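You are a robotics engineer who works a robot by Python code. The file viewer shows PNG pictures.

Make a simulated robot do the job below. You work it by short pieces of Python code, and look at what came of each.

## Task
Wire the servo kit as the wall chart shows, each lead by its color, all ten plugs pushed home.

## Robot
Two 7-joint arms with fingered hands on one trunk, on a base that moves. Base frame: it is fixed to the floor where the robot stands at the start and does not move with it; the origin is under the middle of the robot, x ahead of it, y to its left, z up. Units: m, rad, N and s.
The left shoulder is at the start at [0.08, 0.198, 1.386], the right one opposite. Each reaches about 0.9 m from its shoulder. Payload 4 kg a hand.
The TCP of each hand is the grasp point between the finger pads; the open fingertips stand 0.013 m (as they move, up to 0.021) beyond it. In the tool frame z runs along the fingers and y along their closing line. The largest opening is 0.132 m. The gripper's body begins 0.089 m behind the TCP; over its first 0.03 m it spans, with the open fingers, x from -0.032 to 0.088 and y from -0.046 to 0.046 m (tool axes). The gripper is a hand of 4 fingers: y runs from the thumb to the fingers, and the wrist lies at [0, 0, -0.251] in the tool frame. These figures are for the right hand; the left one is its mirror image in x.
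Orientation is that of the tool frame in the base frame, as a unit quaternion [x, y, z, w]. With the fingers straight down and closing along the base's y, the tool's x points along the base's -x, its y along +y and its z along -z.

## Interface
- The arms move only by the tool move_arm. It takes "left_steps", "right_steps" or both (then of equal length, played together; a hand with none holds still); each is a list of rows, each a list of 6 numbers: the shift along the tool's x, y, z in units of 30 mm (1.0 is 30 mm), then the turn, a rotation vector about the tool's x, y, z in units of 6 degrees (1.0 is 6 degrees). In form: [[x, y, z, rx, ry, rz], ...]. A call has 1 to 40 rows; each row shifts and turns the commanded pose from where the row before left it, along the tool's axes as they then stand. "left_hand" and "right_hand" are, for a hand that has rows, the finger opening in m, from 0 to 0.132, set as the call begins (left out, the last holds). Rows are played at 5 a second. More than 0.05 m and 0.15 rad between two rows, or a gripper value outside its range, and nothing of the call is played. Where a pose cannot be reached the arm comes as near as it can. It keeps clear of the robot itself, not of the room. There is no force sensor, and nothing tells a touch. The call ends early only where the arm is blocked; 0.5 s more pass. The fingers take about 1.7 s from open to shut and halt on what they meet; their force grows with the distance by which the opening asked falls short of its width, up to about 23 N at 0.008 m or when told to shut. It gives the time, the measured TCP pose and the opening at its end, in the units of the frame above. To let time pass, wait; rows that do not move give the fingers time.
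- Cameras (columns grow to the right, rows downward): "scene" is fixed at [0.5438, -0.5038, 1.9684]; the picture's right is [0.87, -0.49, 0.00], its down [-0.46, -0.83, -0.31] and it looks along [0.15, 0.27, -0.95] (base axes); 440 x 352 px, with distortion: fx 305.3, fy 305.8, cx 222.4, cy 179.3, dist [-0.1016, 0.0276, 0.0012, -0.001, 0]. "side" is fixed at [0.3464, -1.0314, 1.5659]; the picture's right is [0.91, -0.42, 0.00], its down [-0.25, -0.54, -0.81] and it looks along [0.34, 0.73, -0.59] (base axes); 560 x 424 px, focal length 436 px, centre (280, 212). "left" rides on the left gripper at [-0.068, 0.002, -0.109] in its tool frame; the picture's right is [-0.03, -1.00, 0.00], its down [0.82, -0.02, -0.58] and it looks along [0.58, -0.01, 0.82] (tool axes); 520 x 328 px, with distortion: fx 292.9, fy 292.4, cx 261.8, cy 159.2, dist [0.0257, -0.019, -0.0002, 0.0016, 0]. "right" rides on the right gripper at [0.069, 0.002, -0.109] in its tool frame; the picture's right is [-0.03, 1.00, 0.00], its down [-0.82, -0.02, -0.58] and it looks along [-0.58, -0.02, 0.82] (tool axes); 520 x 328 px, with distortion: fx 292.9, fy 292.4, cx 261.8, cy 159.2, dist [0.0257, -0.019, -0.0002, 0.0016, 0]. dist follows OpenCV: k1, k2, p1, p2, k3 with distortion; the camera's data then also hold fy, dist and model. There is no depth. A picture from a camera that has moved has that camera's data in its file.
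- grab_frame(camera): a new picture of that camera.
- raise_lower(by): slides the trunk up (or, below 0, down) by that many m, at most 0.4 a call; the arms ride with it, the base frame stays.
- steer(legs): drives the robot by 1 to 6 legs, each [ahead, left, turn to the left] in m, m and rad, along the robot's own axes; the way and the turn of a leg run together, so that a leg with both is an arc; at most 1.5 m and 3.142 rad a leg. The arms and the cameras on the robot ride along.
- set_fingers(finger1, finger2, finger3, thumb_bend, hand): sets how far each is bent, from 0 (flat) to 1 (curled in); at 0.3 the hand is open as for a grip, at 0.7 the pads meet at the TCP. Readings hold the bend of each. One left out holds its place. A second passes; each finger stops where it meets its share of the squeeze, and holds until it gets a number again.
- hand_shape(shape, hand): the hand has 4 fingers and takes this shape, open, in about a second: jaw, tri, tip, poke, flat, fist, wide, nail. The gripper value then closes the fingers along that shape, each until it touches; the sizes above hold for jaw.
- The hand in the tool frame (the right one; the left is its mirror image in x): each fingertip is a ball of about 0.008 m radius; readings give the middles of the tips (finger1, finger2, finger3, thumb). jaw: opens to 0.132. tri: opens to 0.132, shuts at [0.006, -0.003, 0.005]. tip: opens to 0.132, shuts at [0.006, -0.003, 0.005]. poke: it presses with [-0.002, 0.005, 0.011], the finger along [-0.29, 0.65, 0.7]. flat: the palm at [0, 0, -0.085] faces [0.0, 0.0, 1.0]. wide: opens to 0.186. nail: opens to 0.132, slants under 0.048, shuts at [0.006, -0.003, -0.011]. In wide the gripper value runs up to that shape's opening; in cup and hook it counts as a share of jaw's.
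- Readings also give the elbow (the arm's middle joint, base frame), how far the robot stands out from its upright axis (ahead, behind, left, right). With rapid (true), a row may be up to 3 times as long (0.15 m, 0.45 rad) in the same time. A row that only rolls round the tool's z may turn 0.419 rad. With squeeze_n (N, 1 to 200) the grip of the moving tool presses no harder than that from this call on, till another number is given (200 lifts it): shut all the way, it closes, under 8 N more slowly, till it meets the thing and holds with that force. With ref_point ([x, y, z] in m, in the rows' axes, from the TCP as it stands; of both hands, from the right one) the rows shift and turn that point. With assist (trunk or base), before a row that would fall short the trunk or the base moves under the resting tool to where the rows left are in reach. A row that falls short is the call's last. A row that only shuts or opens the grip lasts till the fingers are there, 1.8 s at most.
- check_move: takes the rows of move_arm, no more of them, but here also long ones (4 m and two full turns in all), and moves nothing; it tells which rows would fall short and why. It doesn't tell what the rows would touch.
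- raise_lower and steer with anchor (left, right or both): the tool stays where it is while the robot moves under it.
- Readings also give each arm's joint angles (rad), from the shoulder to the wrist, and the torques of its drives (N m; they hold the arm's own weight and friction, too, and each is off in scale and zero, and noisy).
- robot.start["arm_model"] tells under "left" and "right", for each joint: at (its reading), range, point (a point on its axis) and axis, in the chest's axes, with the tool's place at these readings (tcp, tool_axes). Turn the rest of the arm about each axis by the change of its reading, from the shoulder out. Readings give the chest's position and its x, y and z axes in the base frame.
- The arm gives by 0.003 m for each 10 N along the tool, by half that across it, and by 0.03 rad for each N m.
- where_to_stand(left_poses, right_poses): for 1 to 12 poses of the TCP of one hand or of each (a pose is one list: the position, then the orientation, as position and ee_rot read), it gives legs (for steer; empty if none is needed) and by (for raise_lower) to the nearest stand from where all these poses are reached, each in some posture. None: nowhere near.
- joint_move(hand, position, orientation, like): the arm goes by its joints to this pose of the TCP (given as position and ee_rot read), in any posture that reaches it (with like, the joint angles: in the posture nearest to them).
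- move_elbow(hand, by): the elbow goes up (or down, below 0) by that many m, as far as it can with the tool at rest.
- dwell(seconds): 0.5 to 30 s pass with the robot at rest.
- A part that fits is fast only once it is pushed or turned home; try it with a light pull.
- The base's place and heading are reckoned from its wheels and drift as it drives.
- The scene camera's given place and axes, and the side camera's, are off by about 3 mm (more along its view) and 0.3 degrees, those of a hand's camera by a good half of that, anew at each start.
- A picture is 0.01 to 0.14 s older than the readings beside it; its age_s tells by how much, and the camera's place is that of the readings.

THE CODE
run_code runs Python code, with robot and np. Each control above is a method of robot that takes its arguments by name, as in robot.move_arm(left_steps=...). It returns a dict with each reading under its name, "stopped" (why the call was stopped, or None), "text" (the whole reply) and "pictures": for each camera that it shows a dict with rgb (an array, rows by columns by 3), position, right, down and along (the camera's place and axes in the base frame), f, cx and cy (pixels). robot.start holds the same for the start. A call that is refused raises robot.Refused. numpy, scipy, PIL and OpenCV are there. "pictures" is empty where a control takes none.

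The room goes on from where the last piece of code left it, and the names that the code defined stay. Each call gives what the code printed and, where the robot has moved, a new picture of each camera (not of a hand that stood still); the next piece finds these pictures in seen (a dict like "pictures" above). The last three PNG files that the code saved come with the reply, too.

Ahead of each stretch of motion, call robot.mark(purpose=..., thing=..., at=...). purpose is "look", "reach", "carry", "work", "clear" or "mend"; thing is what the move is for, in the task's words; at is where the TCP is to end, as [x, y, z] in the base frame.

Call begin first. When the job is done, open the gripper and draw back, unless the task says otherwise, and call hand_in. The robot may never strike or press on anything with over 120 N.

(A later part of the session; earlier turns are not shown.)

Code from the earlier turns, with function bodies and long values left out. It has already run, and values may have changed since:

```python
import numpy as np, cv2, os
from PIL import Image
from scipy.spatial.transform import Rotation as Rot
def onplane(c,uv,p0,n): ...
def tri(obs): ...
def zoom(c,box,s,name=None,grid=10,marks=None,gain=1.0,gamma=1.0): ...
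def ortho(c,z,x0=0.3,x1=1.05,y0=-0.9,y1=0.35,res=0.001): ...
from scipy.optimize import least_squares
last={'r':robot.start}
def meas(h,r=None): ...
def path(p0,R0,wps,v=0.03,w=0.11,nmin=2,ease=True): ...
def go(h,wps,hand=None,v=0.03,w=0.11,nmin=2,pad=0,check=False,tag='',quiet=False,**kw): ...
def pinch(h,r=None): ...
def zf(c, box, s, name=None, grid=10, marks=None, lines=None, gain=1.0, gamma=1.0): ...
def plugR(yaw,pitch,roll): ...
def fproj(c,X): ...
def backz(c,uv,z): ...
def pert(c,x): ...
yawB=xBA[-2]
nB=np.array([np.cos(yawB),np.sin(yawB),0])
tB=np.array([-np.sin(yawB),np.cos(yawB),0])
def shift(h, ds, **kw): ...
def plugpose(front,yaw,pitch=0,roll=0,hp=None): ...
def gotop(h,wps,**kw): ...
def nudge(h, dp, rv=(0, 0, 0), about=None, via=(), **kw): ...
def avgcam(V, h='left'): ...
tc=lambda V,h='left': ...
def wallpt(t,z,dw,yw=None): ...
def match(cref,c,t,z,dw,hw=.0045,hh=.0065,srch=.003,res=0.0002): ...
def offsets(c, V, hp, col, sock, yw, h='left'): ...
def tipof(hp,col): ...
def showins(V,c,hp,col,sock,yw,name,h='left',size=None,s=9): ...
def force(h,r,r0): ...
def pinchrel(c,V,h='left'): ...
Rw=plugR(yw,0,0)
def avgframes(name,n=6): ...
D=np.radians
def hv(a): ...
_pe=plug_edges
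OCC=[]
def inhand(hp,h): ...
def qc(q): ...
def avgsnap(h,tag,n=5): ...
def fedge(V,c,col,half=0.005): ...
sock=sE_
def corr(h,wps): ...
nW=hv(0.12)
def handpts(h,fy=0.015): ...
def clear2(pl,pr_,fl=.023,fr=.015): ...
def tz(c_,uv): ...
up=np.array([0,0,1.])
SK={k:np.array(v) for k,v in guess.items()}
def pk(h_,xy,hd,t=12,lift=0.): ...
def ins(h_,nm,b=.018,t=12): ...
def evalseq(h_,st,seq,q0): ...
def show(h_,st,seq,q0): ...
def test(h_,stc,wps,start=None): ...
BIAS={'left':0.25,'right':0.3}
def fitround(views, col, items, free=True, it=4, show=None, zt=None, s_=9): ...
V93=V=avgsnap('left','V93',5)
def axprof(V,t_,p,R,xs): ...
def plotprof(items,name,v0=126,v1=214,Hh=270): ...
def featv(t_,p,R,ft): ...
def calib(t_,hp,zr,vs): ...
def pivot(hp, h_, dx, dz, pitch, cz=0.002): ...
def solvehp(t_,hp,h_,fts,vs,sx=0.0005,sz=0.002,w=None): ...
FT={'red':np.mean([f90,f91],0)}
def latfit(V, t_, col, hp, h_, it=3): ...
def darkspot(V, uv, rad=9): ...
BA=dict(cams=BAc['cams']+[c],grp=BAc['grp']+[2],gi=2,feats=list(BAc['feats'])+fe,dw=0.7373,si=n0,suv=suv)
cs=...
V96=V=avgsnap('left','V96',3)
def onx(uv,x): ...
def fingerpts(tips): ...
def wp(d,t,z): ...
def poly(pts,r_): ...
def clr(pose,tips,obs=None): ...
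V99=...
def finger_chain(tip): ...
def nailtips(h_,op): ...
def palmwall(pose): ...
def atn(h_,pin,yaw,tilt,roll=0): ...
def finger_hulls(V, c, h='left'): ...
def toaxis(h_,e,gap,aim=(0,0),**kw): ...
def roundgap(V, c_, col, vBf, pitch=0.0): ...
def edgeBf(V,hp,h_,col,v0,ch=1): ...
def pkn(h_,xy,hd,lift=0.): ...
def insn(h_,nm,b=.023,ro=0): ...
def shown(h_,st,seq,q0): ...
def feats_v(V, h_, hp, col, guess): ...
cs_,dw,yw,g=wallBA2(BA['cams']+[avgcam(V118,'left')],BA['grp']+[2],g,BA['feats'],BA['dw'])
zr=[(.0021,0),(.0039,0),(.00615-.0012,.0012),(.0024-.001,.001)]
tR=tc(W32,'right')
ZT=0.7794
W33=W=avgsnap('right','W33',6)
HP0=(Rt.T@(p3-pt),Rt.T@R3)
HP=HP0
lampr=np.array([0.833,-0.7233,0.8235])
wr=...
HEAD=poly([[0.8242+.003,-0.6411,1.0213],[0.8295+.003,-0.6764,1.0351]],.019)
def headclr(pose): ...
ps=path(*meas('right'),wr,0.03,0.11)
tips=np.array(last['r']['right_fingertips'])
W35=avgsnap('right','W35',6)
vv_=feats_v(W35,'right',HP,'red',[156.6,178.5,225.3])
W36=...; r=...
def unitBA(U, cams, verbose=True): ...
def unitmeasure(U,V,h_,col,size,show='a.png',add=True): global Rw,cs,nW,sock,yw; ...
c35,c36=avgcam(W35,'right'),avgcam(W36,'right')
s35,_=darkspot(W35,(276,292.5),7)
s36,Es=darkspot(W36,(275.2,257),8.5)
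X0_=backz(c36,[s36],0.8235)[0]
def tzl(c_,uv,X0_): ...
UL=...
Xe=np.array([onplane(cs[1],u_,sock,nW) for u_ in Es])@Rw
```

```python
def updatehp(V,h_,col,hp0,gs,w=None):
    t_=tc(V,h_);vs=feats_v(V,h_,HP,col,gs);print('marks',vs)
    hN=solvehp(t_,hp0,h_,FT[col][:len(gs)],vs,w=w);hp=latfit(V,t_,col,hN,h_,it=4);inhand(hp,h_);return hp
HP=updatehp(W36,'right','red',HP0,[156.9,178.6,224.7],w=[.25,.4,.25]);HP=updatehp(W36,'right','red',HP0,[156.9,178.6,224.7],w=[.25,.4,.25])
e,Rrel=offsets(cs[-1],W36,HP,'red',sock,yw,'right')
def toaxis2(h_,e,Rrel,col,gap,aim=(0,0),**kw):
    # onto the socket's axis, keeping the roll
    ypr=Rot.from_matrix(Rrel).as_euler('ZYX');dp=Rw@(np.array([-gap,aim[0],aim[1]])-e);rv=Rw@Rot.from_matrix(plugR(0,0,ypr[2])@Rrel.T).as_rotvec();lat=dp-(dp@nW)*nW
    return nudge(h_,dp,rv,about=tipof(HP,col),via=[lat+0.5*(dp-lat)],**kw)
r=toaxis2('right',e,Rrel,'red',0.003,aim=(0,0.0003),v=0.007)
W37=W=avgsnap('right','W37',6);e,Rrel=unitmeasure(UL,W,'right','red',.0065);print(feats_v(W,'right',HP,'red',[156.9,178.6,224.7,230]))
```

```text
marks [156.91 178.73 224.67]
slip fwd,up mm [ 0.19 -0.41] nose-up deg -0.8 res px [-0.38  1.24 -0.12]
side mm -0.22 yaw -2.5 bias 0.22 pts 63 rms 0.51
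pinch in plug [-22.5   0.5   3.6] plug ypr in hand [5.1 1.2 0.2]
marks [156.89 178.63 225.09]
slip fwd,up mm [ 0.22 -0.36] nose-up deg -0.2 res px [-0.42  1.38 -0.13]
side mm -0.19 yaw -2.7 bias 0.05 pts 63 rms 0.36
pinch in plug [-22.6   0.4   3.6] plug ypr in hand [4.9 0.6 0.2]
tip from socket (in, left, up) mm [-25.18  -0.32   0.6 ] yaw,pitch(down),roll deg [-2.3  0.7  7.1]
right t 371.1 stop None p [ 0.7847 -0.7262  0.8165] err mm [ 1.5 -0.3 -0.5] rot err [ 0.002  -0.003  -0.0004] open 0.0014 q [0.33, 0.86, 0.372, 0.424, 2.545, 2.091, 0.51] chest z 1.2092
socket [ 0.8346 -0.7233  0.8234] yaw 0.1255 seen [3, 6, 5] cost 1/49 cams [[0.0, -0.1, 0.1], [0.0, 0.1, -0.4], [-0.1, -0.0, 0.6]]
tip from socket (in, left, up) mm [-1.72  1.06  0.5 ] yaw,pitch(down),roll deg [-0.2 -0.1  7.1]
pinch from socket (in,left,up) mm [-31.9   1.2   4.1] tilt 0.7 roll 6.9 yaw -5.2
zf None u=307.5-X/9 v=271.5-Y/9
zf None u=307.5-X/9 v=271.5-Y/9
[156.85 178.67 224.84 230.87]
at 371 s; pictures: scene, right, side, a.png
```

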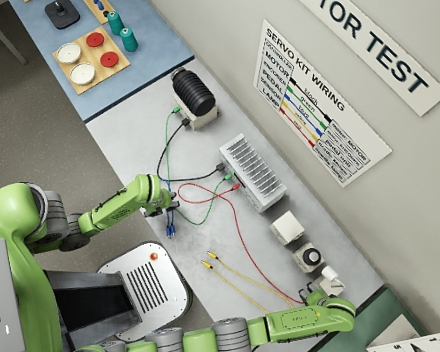

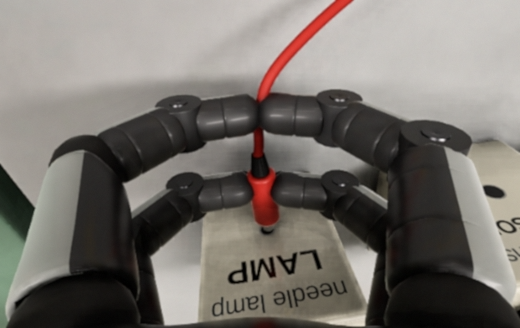

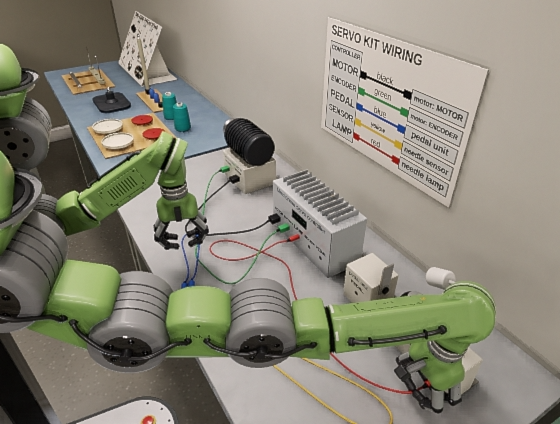

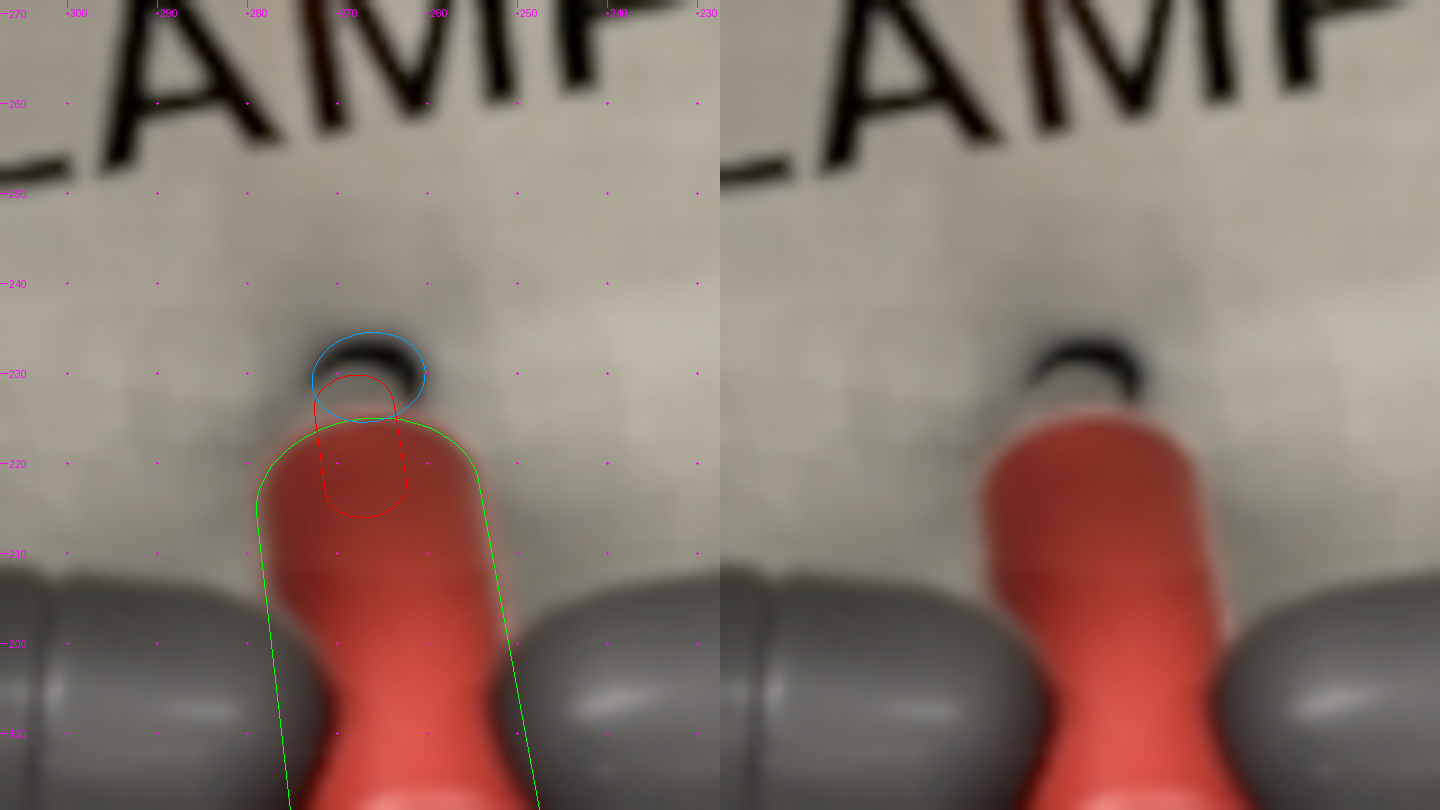

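```python
import inspect
e,Rrel=unitmeasure(UL,W37,'right','red',.0065)
Image.fromarray(W37['rgb']).resize((1040,656),Image.LANCZOS).save('b.png')
print(UL['spots'],UL['feats'])
```

```text
socket [ 0.8346 -0.7233  0.8234] yaw 0.1255 seen [3, 6, 5] cost 1/49 cams [[0.0, -0.1, 0.1], [0.0, 0.1, -0.4], [-0.1, -0.0, 0.6]]
tip from socket (in, left, up) mm [-1.72  1.06  0.5 ] yaw,pitch(down),roll deg [-0.2 -0.1  7.1]
pinch from socket (in,left,up) mm [-31.9   1.2   4.1] tilt 0.7 roll 6.9 yaw -5.2
zf None u=307.5-X/9 v=271.5-Y/9
zf None u=307.5-X/9 v=271.5-Y/9
{0: array([275.7762, 292.3932]), 1: array([275.1412, 256.7675])} [(1, -0.7972383919569006, 0.8436435556793003, 0.005, 0.005), (1, -0.8100934637357403, 0.8437206405163247, 0.006, 0.006), (1, -0.8215081726047182, 0.844599691287548, 0.006, 0.006), (1, -0.8327459583334691, 0.8449436528751333, 0.005, 0.006), (1, -0.7964783286836024, 0.8409984879865844, 0.004, 0.002)]
at 371 s; pictures: a.png, b.png
```

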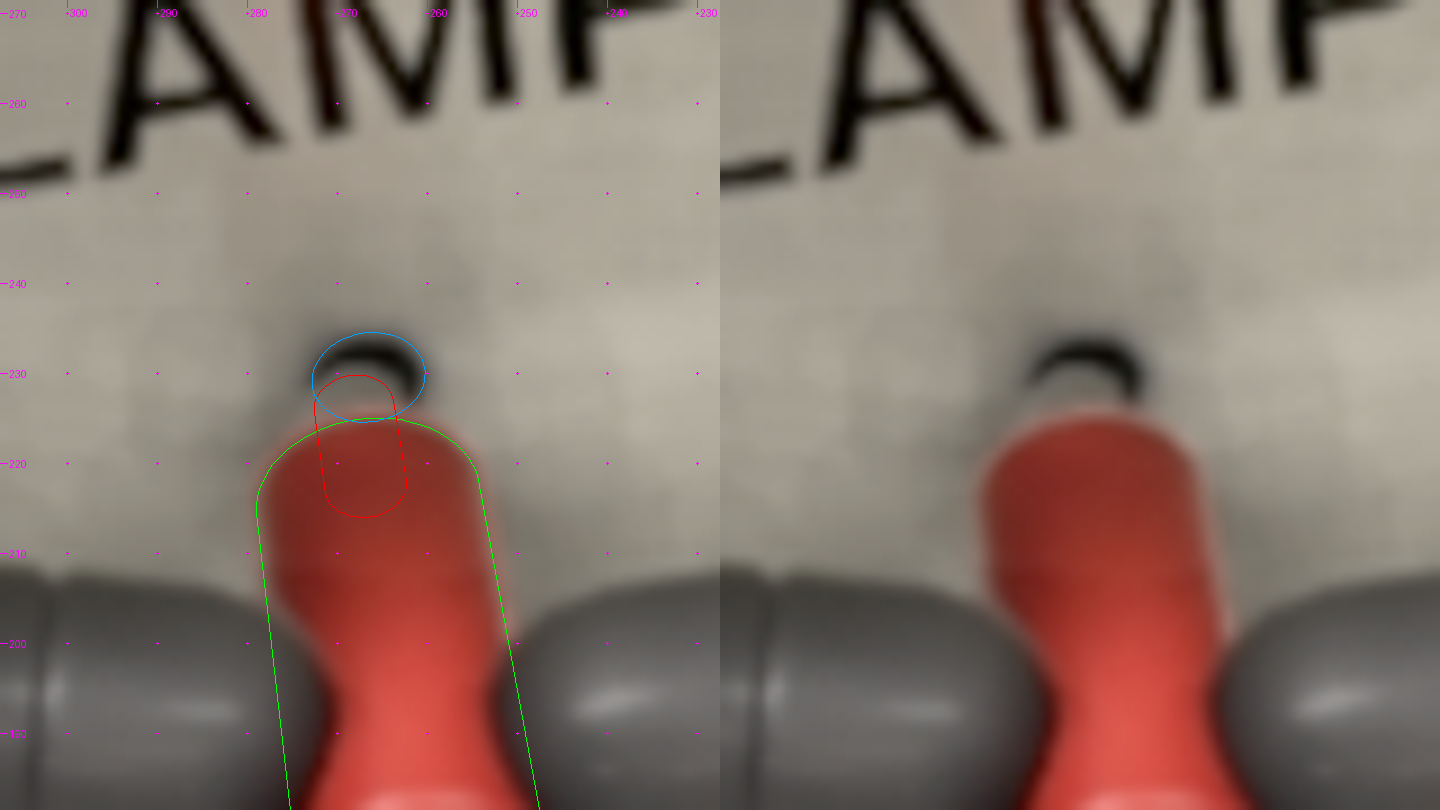

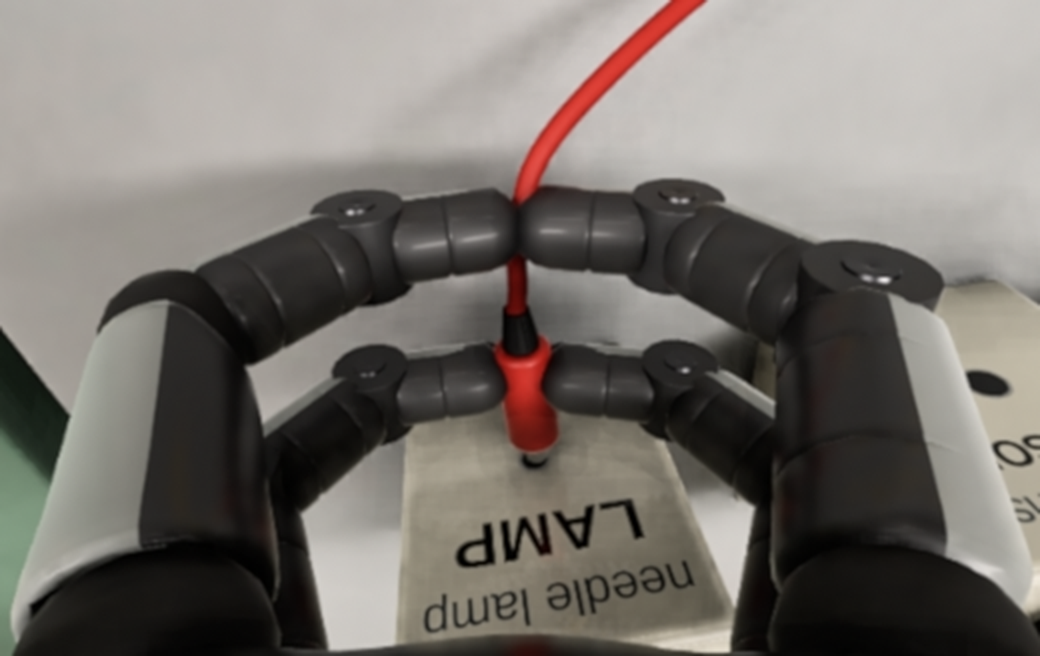

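```python
robot.mark(purpose='work',thing='red plug into the needle lamp socket',at=(meas('right')[0]+nW*.012).tolist())
r0=last['r'];p0_=pinch('right')
r=shift('right',[Rw@[.0006,-.0008,-.0002],Rw@[.003,-.0008,-.0002],Rw@[.0095,-.0008,.0002]],v=.003)
W38=avgsnap('right','W38');print('moved',np.round(1e3*Rw.T@(pinch('right')-p0_),2),'F',force('right',r,r0))
e,Rrel=unitmeasure(UL,W38,'right','red',.0065,add=False)
```

```text
right t 372.8 stop None p [ 0.7918 -0.7252  0.8152] err mm [-0.9  0.3 -2. ] rot err [ 0.002  -0.003  -0.0004] open 0.0014 q [0.326, 0.942, 0.284, 0.393, 2.573, 2.039, 0.538] chest z 1.2089
pinch [ 0.8098 -0.7259  0.8262]
moved [ 7.17  0.1  -1.3 ] F [10.  -1.   1.1]
socket [ 0.8348 -0.7231  0.8234] yaw 0.1252 seen [3, 6, 5, 5] cost 3/65 cams [[0.1, 0.1, 0.1], [0.3, 0.2, -0.5], [0.2, 0.1, 0.5], [-1.0, -0.4, -0.0]]
tip from socket (in, left, up) mm [ 4.49 -0.26  0.15] yaw,pitch(down),roll deg [-0.3 -0.   7.1]
pinch from socket (in,left,up) mm [-25.7  -0.1   3.7] tilt 0.7 roll 6.9 yaw -5.2
zf None u=307.5-X/9 v=271.5-Y/9
zf None u=307.5-X/9 v=271.5-Y/9
at 373 s; pictures: scene, right, side, a.png
```

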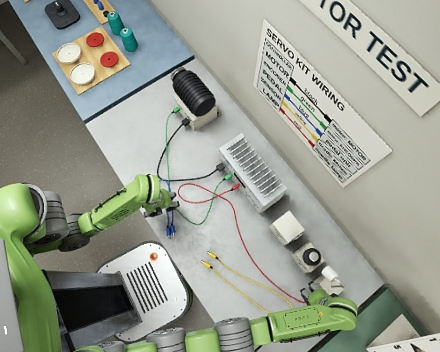

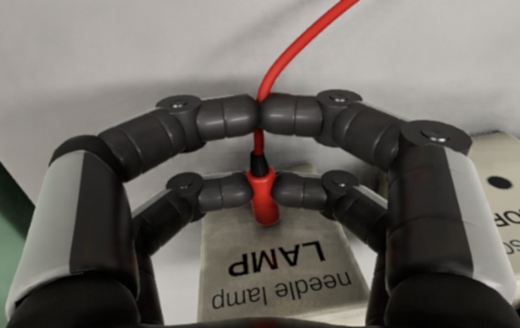

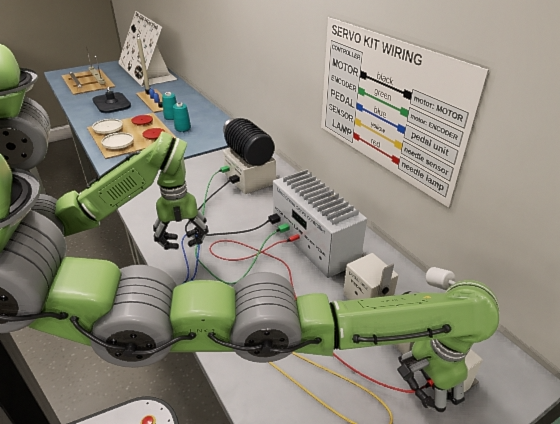

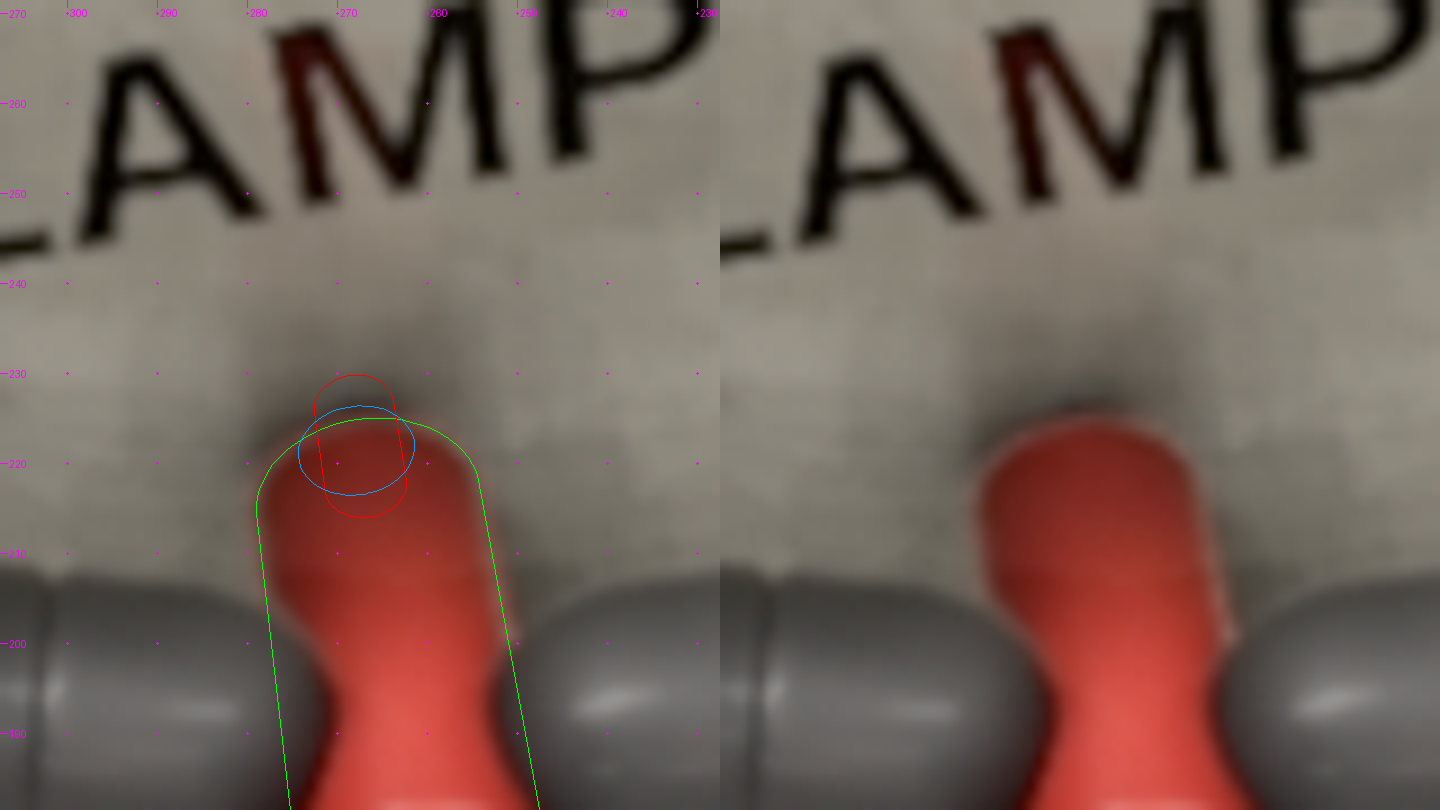

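```python
r=shift('right',[Rw@[.0055,.0002,.0004]],v=.003)
W39=avgsnap('right','W39');print('moved',np.round(1e3*Rw.T@(pinch('right')-p0_),2),'F',force('right',r,r0))
e,Rrel=unitmeasure(UL,W39,'right','red',.0065,add=False)
```

```text
right t 373.4 stop None p [ 0.7958 -0.7241  0.8157] err mm [-2.3  0.5 -1.9] rot err [ 0.004  -0.0009 -0.0023] open 0.0014 q [0.323, 0.993, 0.23, 0.375, 2.59, 2.011, 0.557] chest z 1.209
pinch [ 0.8138 -0.7249  0.8266]
moved [11.29  0.64 -0.84] F [13.8 -0.6 -1.3]
socket [ 0.8346 -0.7232  0.8234] yaw 0.1250 seen [3, 6, 5, 5] cost 2/65 cams [[0.1, -0.0, 0.1], [0.2, 0.2, -0.5], [0.1, 0.1, 0.5], [-0.3, -0.3, 0.1]]
tip from socket (in, left, up) mm [8.95 0.11 0.27] yaw,pitch(down),roll deg [-0.3  0.   7.2]
pinch from socket (in,left,up) mm [-21.2   0.3   3.9] tilt 0.7 roll 7.0 yaw -5.3
zf None u=307.5-X/9 v=271.5-Y/9
zf None u=307.5-X/9 v=271.5-Y/9
at 373 s; pictures: scene, right, side, a.png
```

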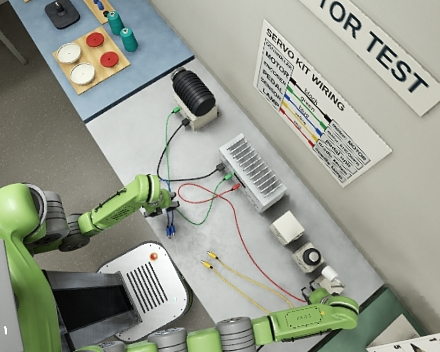

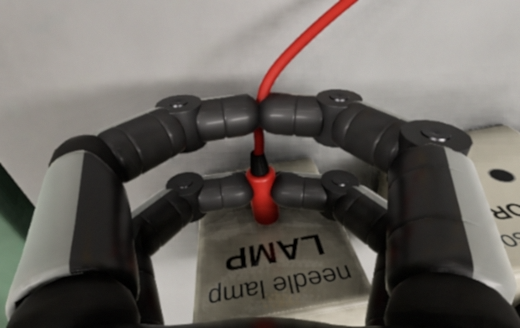

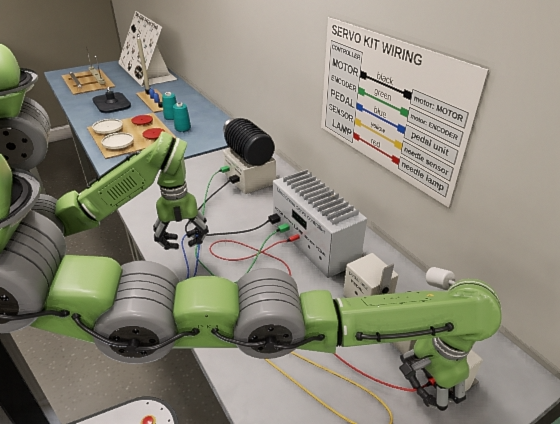

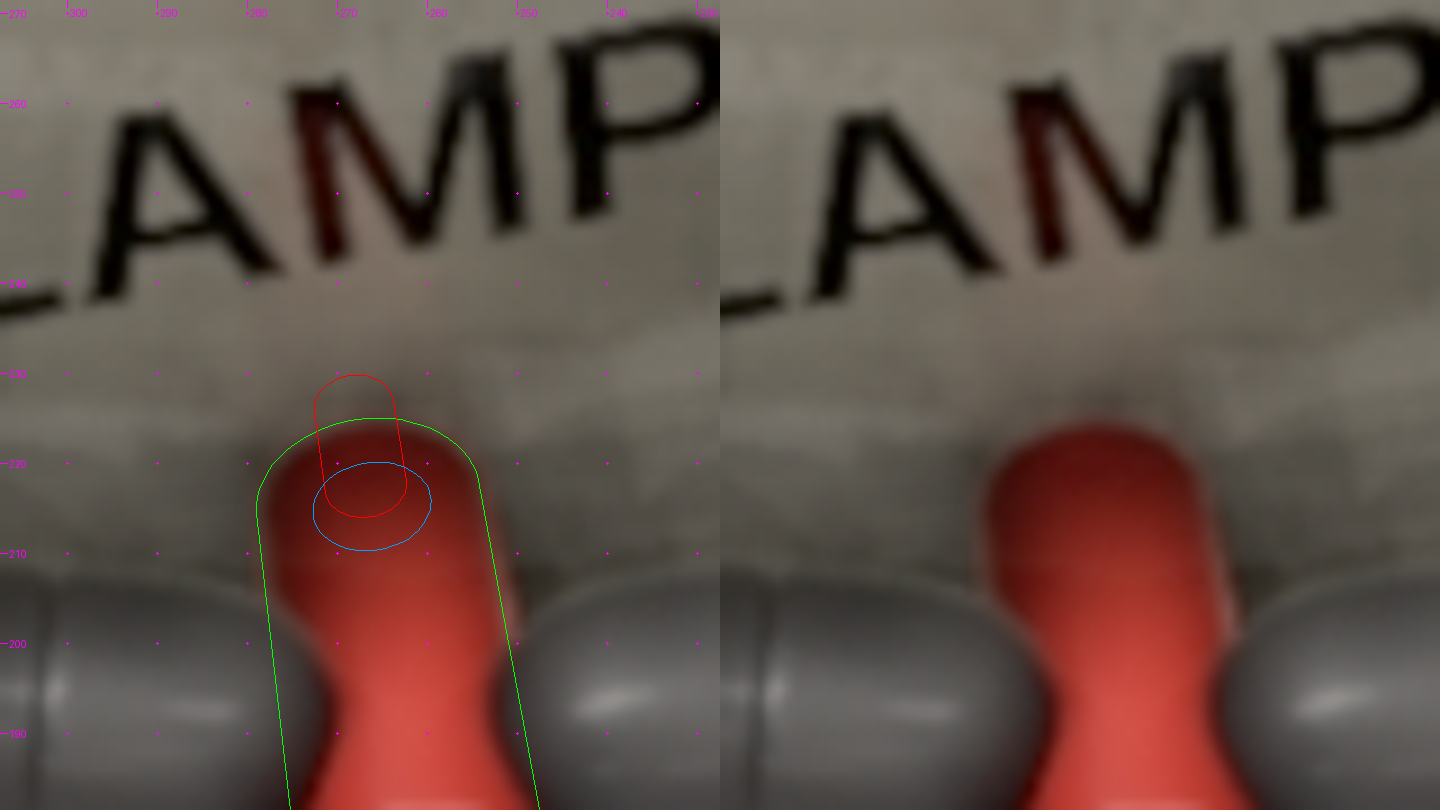

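```python
def gapnow(V,col,v0,h_='right',ch=1):
    vb=edgeBf(V,HP,h_,col,v0,ch);return round(vb,2),round(1e3*roundgap(V,cs[-1],col,vb),2)
print('before',gapnow(W39,'red',224))
r=shift('right',[Rw@[.0025,0,.0001]],v=.003)
W40=avgsnap('right','W40');print('moved',np.round(1e3*Rw.T@(pinch('right')-p0_),2),'F',force('right',r,r0))
e,Rrel=unitmeasure(UL,W40,'right','red',.0065,add=False);print(gapnow(W40,'red',224))
```

```text
before (224.17, -1.07)
right t 374.0 stop None p [ 0.7962 -0.7242  0.8157] err mm [-4.4  0.1 -2. ] rot err [ 0.006  -0.0027 -0.0044] open 0.0015 q [0.323, 1.019, 0.201, 0.367, 2.601, 1.991, 0.565] chest z 1.2083
pinch [ 0.8142 -0.725   0.8266]
moved [11.65  0.44 -0.81] F [19.1 -2.1 -3.3]
socket [ 0.8347 -0.7232  0.8234] yaw 0.1246 seen [3, 6, 5, 5] cost 2/65 cams [[0.1, -0.0, 0.1], [0.2, 0.2, -0.5], [0.1, 0.1, 0.5], [-0.3, -0.2, 0.0]]
tip from socket (in, left, up) mm [ 9.26 -0.05  0.18] yaw,pitch(down),roll deg [-0.4 -0.   7.3]
pinch from socket (in,left,up) mm [-20.9   0.1   3.8] tilt 0.7 roll 7.1 yaw -5.4
zf None u=307.5-X/9 v=271.5-Y/9
zf None u=307.5-X/9 v=271.5-Y/9
(223.92, -1.12)
at 374 s; pictures: scene, side, a.png
```

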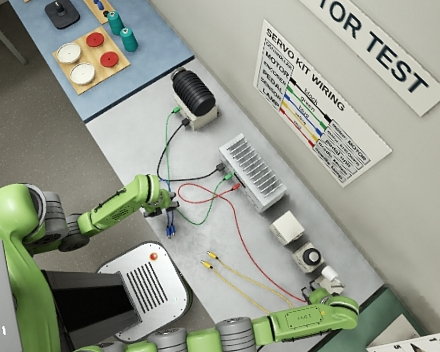

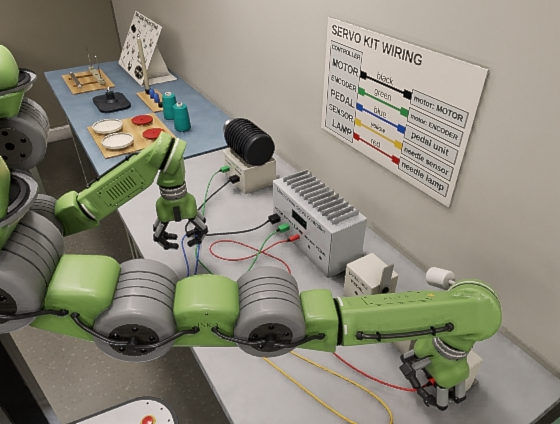

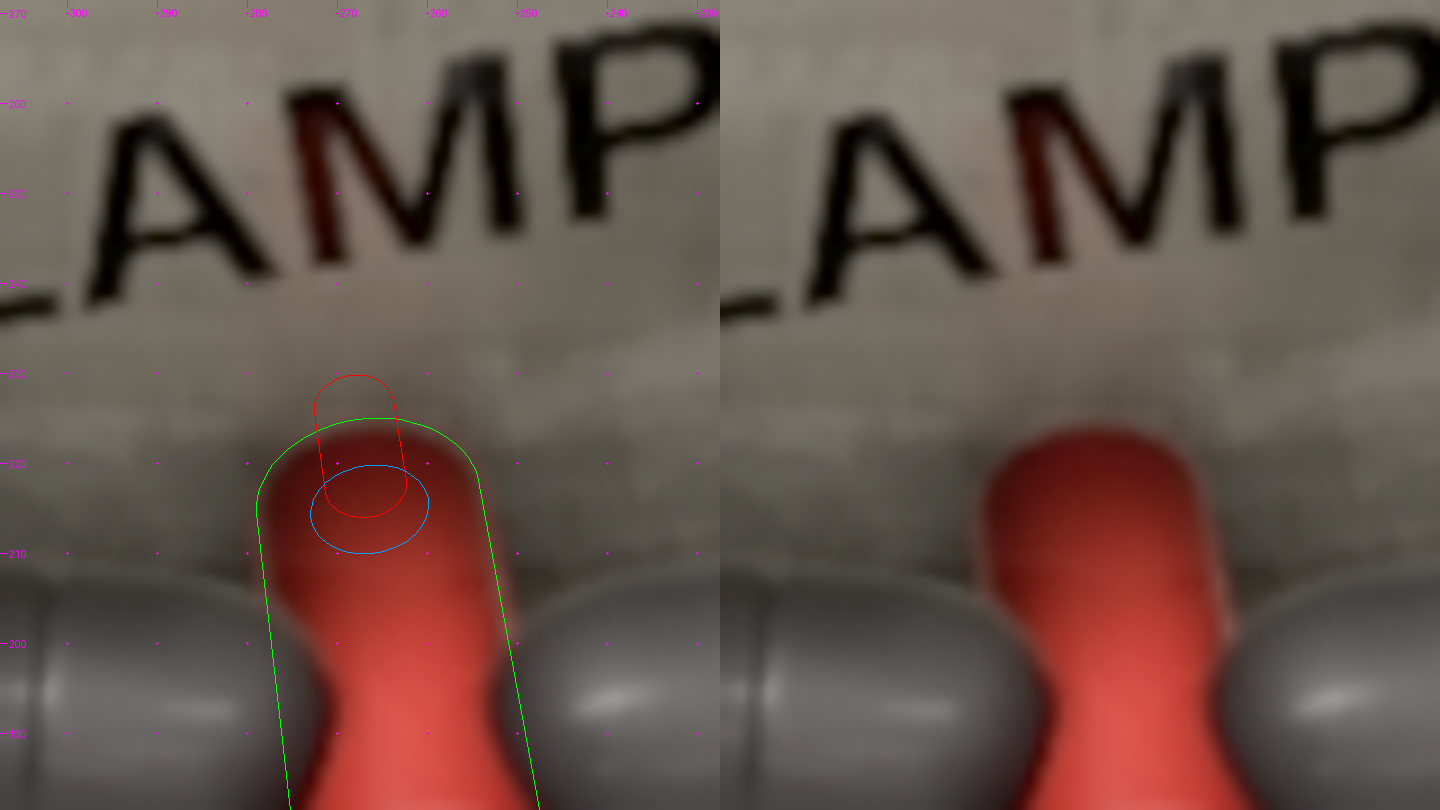

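```python
robot.mark(purpose='work',thing='light pull on the red plug in the needle lamp',at=(meas('right')[0]-nW*.001).tolist())
r=shift('right',[Rw@[-.0085,-.0002,-.0007]],v=.003)
W41=avgsnap('right','W41');print('moved',np.round(1e3*Rw.T@(pinch('right')-p0_),2),'F',force('right',r,r0))
e,Rrel=unitmeasure(UL,W41,'right','red',.0065,add=False,show=None);print(gapnow(W41,'red',224))
S_=avgframes('scene',8);S2_=avgframes('side',8)
ortho(S_,ZT+.006,.33,.90,-.85,-.1,.0006).save('a.png')
zoom(S_,(190,235,330,335),8,'b.png')
```

```text
right t 375.4 stop None p [ 0.7953 -0.7243  0.8173] err mm [3.1 1.2 0.3] rot err [ 0.0001 -0.0072  0.0014] open 0.0014 q [0.325, 0.942, 0.284, 0.396, 2.573, 2.039, 0.539] chest z 1.2077
pinch [ 0.8133 -0.725   0.8283]
moved [10.72  0.63  0.88] F [-1.9  0.6 -0.6]
socket [ 0.8348 -0.7231  0.8235] yaw 0.1255 seen [3, 6, 5, 5] cost 2/65 cams [[0.1, 0.1, 0.2], [0.1, 0.2, -0.3], [0.0, 0.1, 0.7], [-0.3, -0.6, -0.4]]
tip from socket (in, left, up) mm [8.13 0.4  1.04] yaw,pitch(down),roll deg [-0.2 -0.2  7. ]
pinch from socket (in,left,up) mm [-22.    0.5   4.5] tilt 0.8 roll 6.8 yaw -5.1
(224.43, -1.16)
at 375 s; pictures: scene, side, a.png, b.png
```

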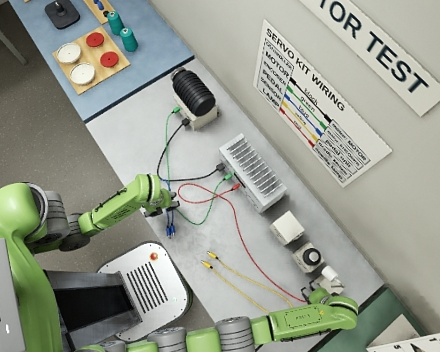

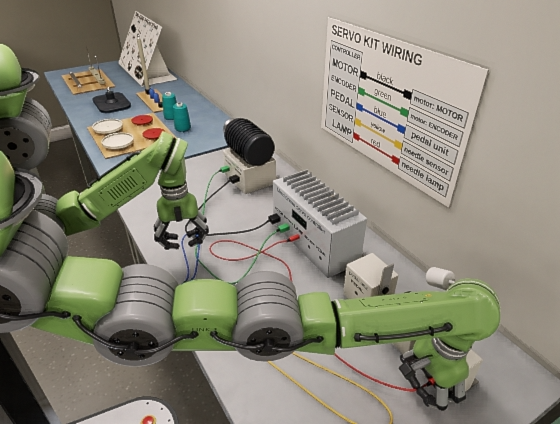

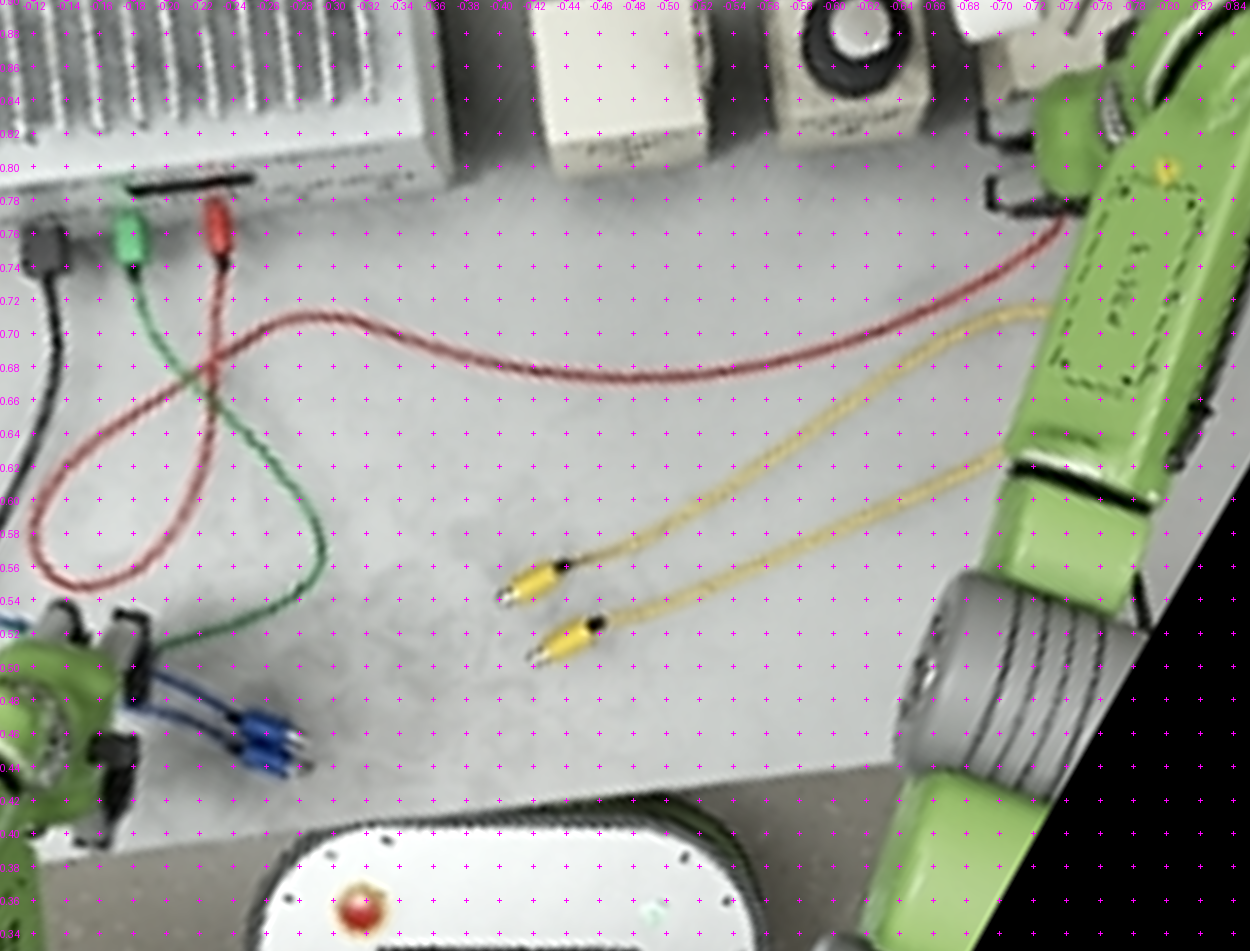

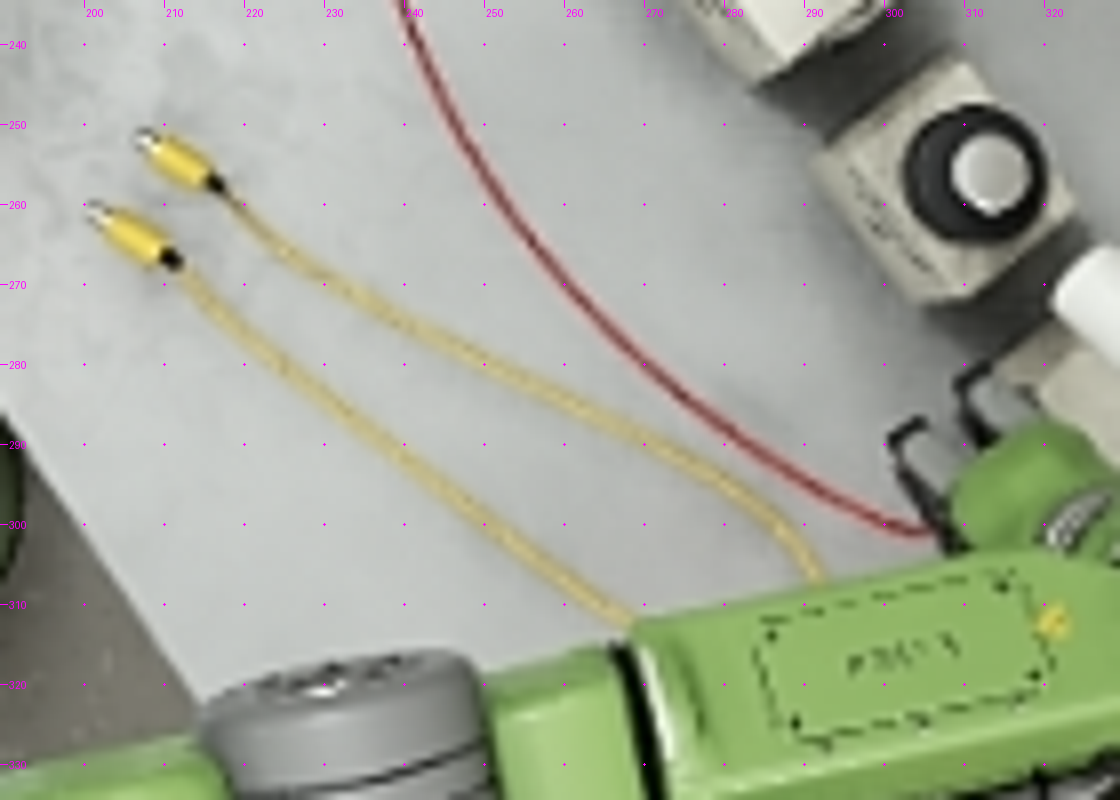

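```python
for op in (0.0,.02,.024,.029,.04,.048):
    F_=fingerpts(nailtips('right',op));k=F_[:,4]==0;print(op,np.round(1e3*F_[k][[0,3,5,7,9,-1],:4]).tolist())
VL=avgsnap('left','VL');Image.fromarray(VL['rgb'][::-1,::-1]).resize((1300,820),Image.LANCZOS).save('a.png')
zoom(S2_,(130,195,230,280),10,'b.png')
```

```text
0.0 [[18.0, 8.0, -11.0, 8.0], [18.0, 17.0, -16.0, 9.0], [18.0, 24.0, -20.0, 10.0], [18.0, 27.0, -22.0, 10.0], [18.0, 33.0, -31.0, 11.0], [18.0, 38.0, -90.0, 12.0]]
0.02 [[18.0, 18.0, -11.0, 8.0], [18.0, 27.0, -16.0, 9.0], [18.0, 34.0, -20.0, 10.0], [18.0, 37.0, -22.0, 10.0], [18.0, 42.0, -31.0, 11.0], [18.0, 38.0, -90.0, 12.0]]
0.024 [[18.0, 20.0, -11.0, 8.0], [18.0, 29.0, -16.0, 9.0], [18.0, 36.0, -20.0, 10.0], [18.0, 39.0, -22.0, 10.0], [18.0, 44.0, -31.0, 11.0], [18.0, 38.0, -90.0, 12.0]]
0.029 [[18.0, 22.0, -11.0, 8.0], [18.0, 32.0, -16.0, 9.0], [18.0, 38.0, -20.0, 10.0], [18.0, 41.0, -22.0, 10.0], [18.0, 46.0, -31.0, 11.0], [18.0, 38.0, -90.0, 12.0]]
0.04 [[18.0, 28.0, -11.0, 8.0], [18.0, 37.0, -16.0, 9.0], [18.0, 44.0, -20.0, 10.0], [18.0, 47.0, -22.0, 10.0], [18.0, 51.0, -31.0, 11.0], [18.0, 38.0, -90.0, 12.0]]
0.048 [[18.0, 32.0, -11.0, 8.0], [18.0, 41.0, -16.0, 9.0], [18.0, 48.0, -20.0, 10.0], [18.0, 51.0, -22.0, 10.0], [18.0, 55.0, -31.0, 11.0], [18.0, 38.0, -90.0, 12.0]]
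at 375 s; pictures: a.png, b.png
```

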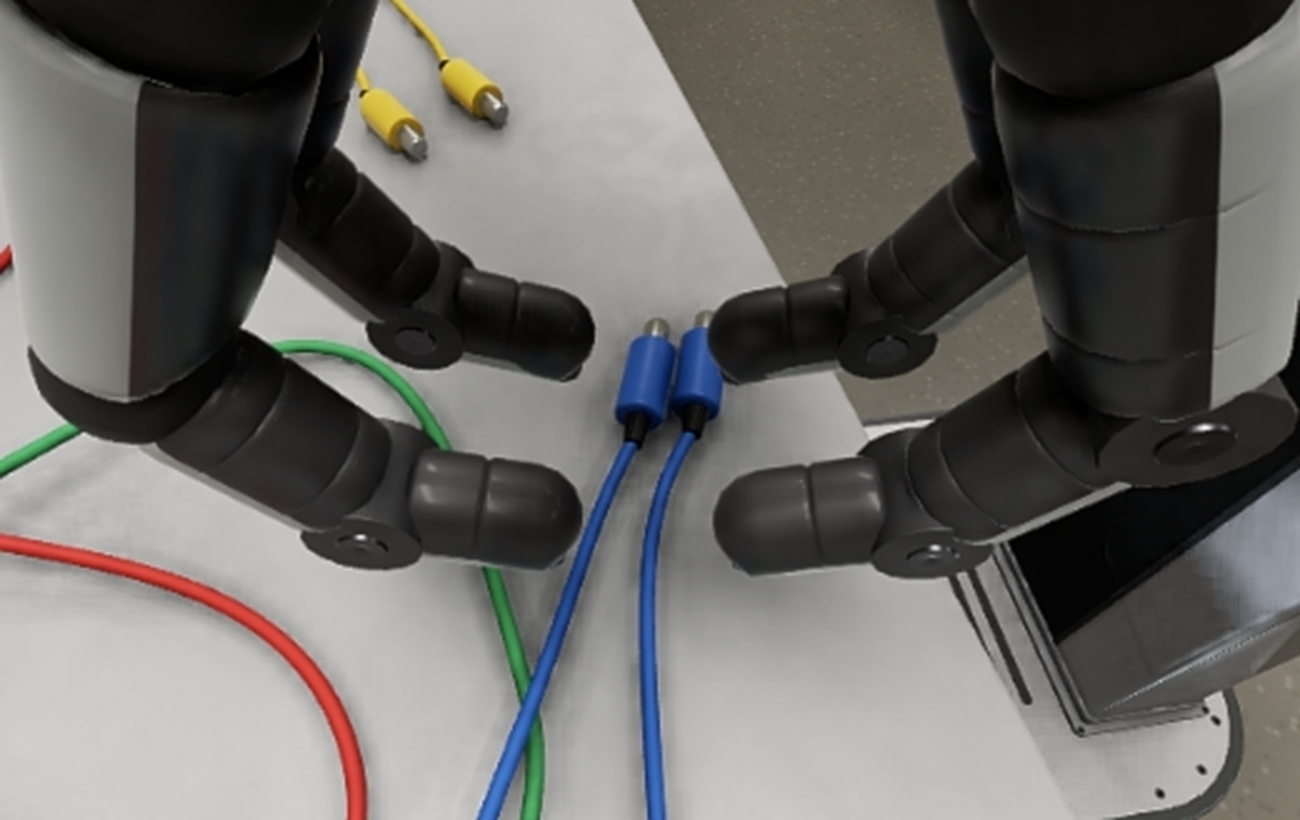

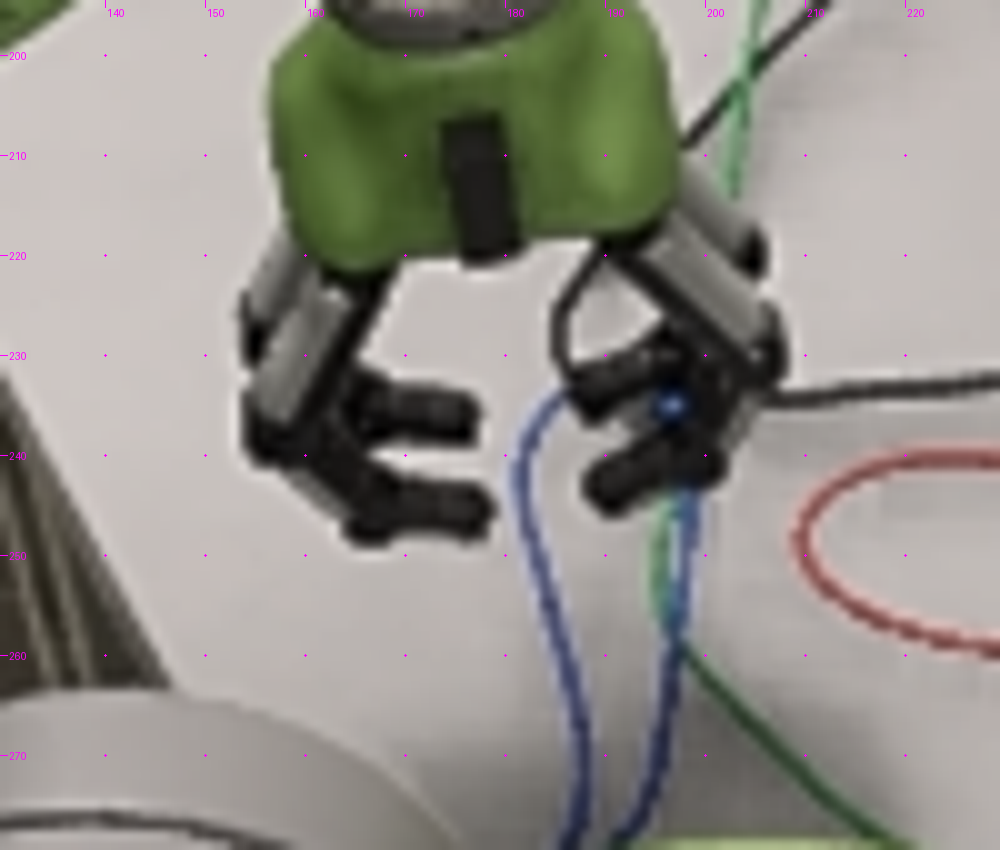

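```python
VL=avgsnap('left','VL',12);cL=avgcam(VL,'left')
a=zf(VL,(305,255,390,315),9,None,gamma=.8);b=zf(VL,(220,140,285,210),9,None,gamma=.8)
im=Image.new('RGB',(a.width+b.width,max(a.height,b.height)));im.paste(a,(0,0));im.paste(b,(a.width,0));im.save('a.png')
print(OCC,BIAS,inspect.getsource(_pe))
```

```text
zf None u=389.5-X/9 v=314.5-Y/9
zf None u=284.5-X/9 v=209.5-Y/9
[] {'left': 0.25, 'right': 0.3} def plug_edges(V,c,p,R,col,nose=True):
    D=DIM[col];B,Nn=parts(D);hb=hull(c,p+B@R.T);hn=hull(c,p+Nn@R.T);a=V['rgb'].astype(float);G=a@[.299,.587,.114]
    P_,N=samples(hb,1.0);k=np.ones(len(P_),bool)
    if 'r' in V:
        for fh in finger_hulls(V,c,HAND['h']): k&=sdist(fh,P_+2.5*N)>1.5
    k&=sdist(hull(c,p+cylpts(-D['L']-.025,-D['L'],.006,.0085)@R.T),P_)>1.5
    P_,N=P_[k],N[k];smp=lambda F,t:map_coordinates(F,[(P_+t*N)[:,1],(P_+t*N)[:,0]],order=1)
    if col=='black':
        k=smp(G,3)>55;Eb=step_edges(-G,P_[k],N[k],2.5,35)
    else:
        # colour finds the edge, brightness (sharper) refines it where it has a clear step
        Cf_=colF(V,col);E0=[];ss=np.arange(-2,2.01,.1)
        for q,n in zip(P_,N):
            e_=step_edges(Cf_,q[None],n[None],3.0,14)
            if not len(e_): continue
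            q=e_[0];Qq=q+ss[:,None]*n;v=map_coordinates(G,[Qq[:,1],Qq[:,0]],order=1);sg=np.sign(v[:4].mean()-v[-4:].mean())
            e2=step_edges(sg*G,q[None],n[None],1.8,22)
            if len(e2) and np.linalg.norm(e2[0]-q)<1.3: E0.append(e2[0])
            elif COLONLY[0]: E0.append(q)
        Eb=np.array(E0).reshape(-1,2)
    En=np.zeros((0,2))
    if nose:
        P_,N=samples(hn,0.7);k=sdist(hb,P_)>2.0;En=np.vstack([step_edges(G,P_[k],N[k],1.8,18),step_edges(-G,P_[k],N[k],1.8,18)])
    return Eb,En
at 375 s; pictures: a.png
```

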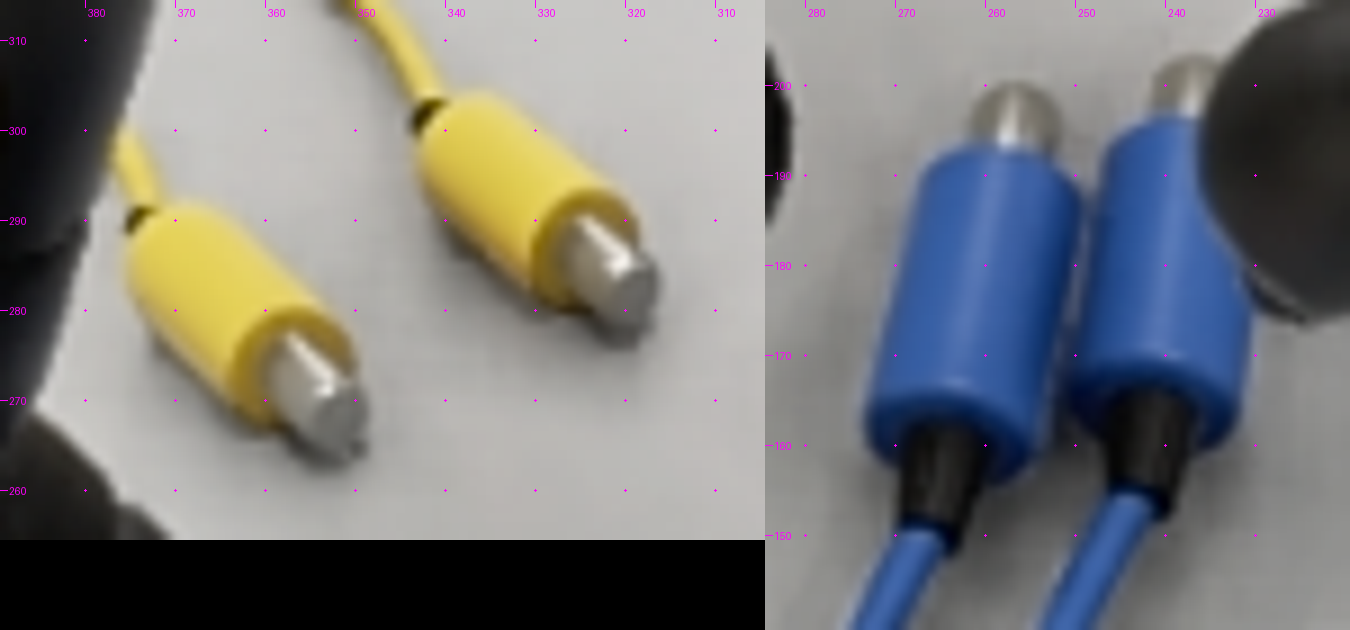

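```python
VL=avgsnap('left','VL',30);cL=avgcam(VL,'left')
def tile(ims,name):
    im=Image.new('RGB',(sum(i.width for i in ims),max(i.height for i in ims)));x=0
    for i in ims: im.paste(i,(x,0));x+=i.width
    im.save(name)
tile([zf(VL,(342,256,370,286),22,None,gamma=1,grid=5),zf(VL,(310,270,338,300),22,None,gamma=1,grid=5)],'a.png')
ims=[]
for V_,h_,X_ in [(W37,'right',[0.820,-0.604,.8235]),(W36,'right',[0.820,-0.604,.8235]),(V93,'left',SK['cPED']),(V99,'left',SK['cSEN']),(V96,'left',SK['cSEN'])]:
    u=fproj(avgcam(V_,h_),np.array([X_]))[0];print(u)
    if 0<u[0]<520 and 0<u[1]<328: ims.append(zf(V_,(*(u-16),*(u+16)),9,None,gamma=.7))
tile(ims,'b.png')
```

```text
zf None u=369.5-X/22 v=285.5-Y/22
zf None u=337.5-X/22 v=299.5-Y/22
[494.8651 192.3154]
zf None u=509.5-X/9 v=207.5-Y/9
[486.0655 215.5265]
zf None u=501.5-X/9 v=230.5-Y/9
[104.8327 212.3514]
zf None u=119.5-X/9 v=227.5-Y/9
[206.7014 248.7077]
zf None u=221.5-X/9 v=263.5-Y/9
[230.5803 186.1174]
zf None u=245.5-X/9 v=201.5-Y/9
at 375 s; pictures: a.png, b.png
```

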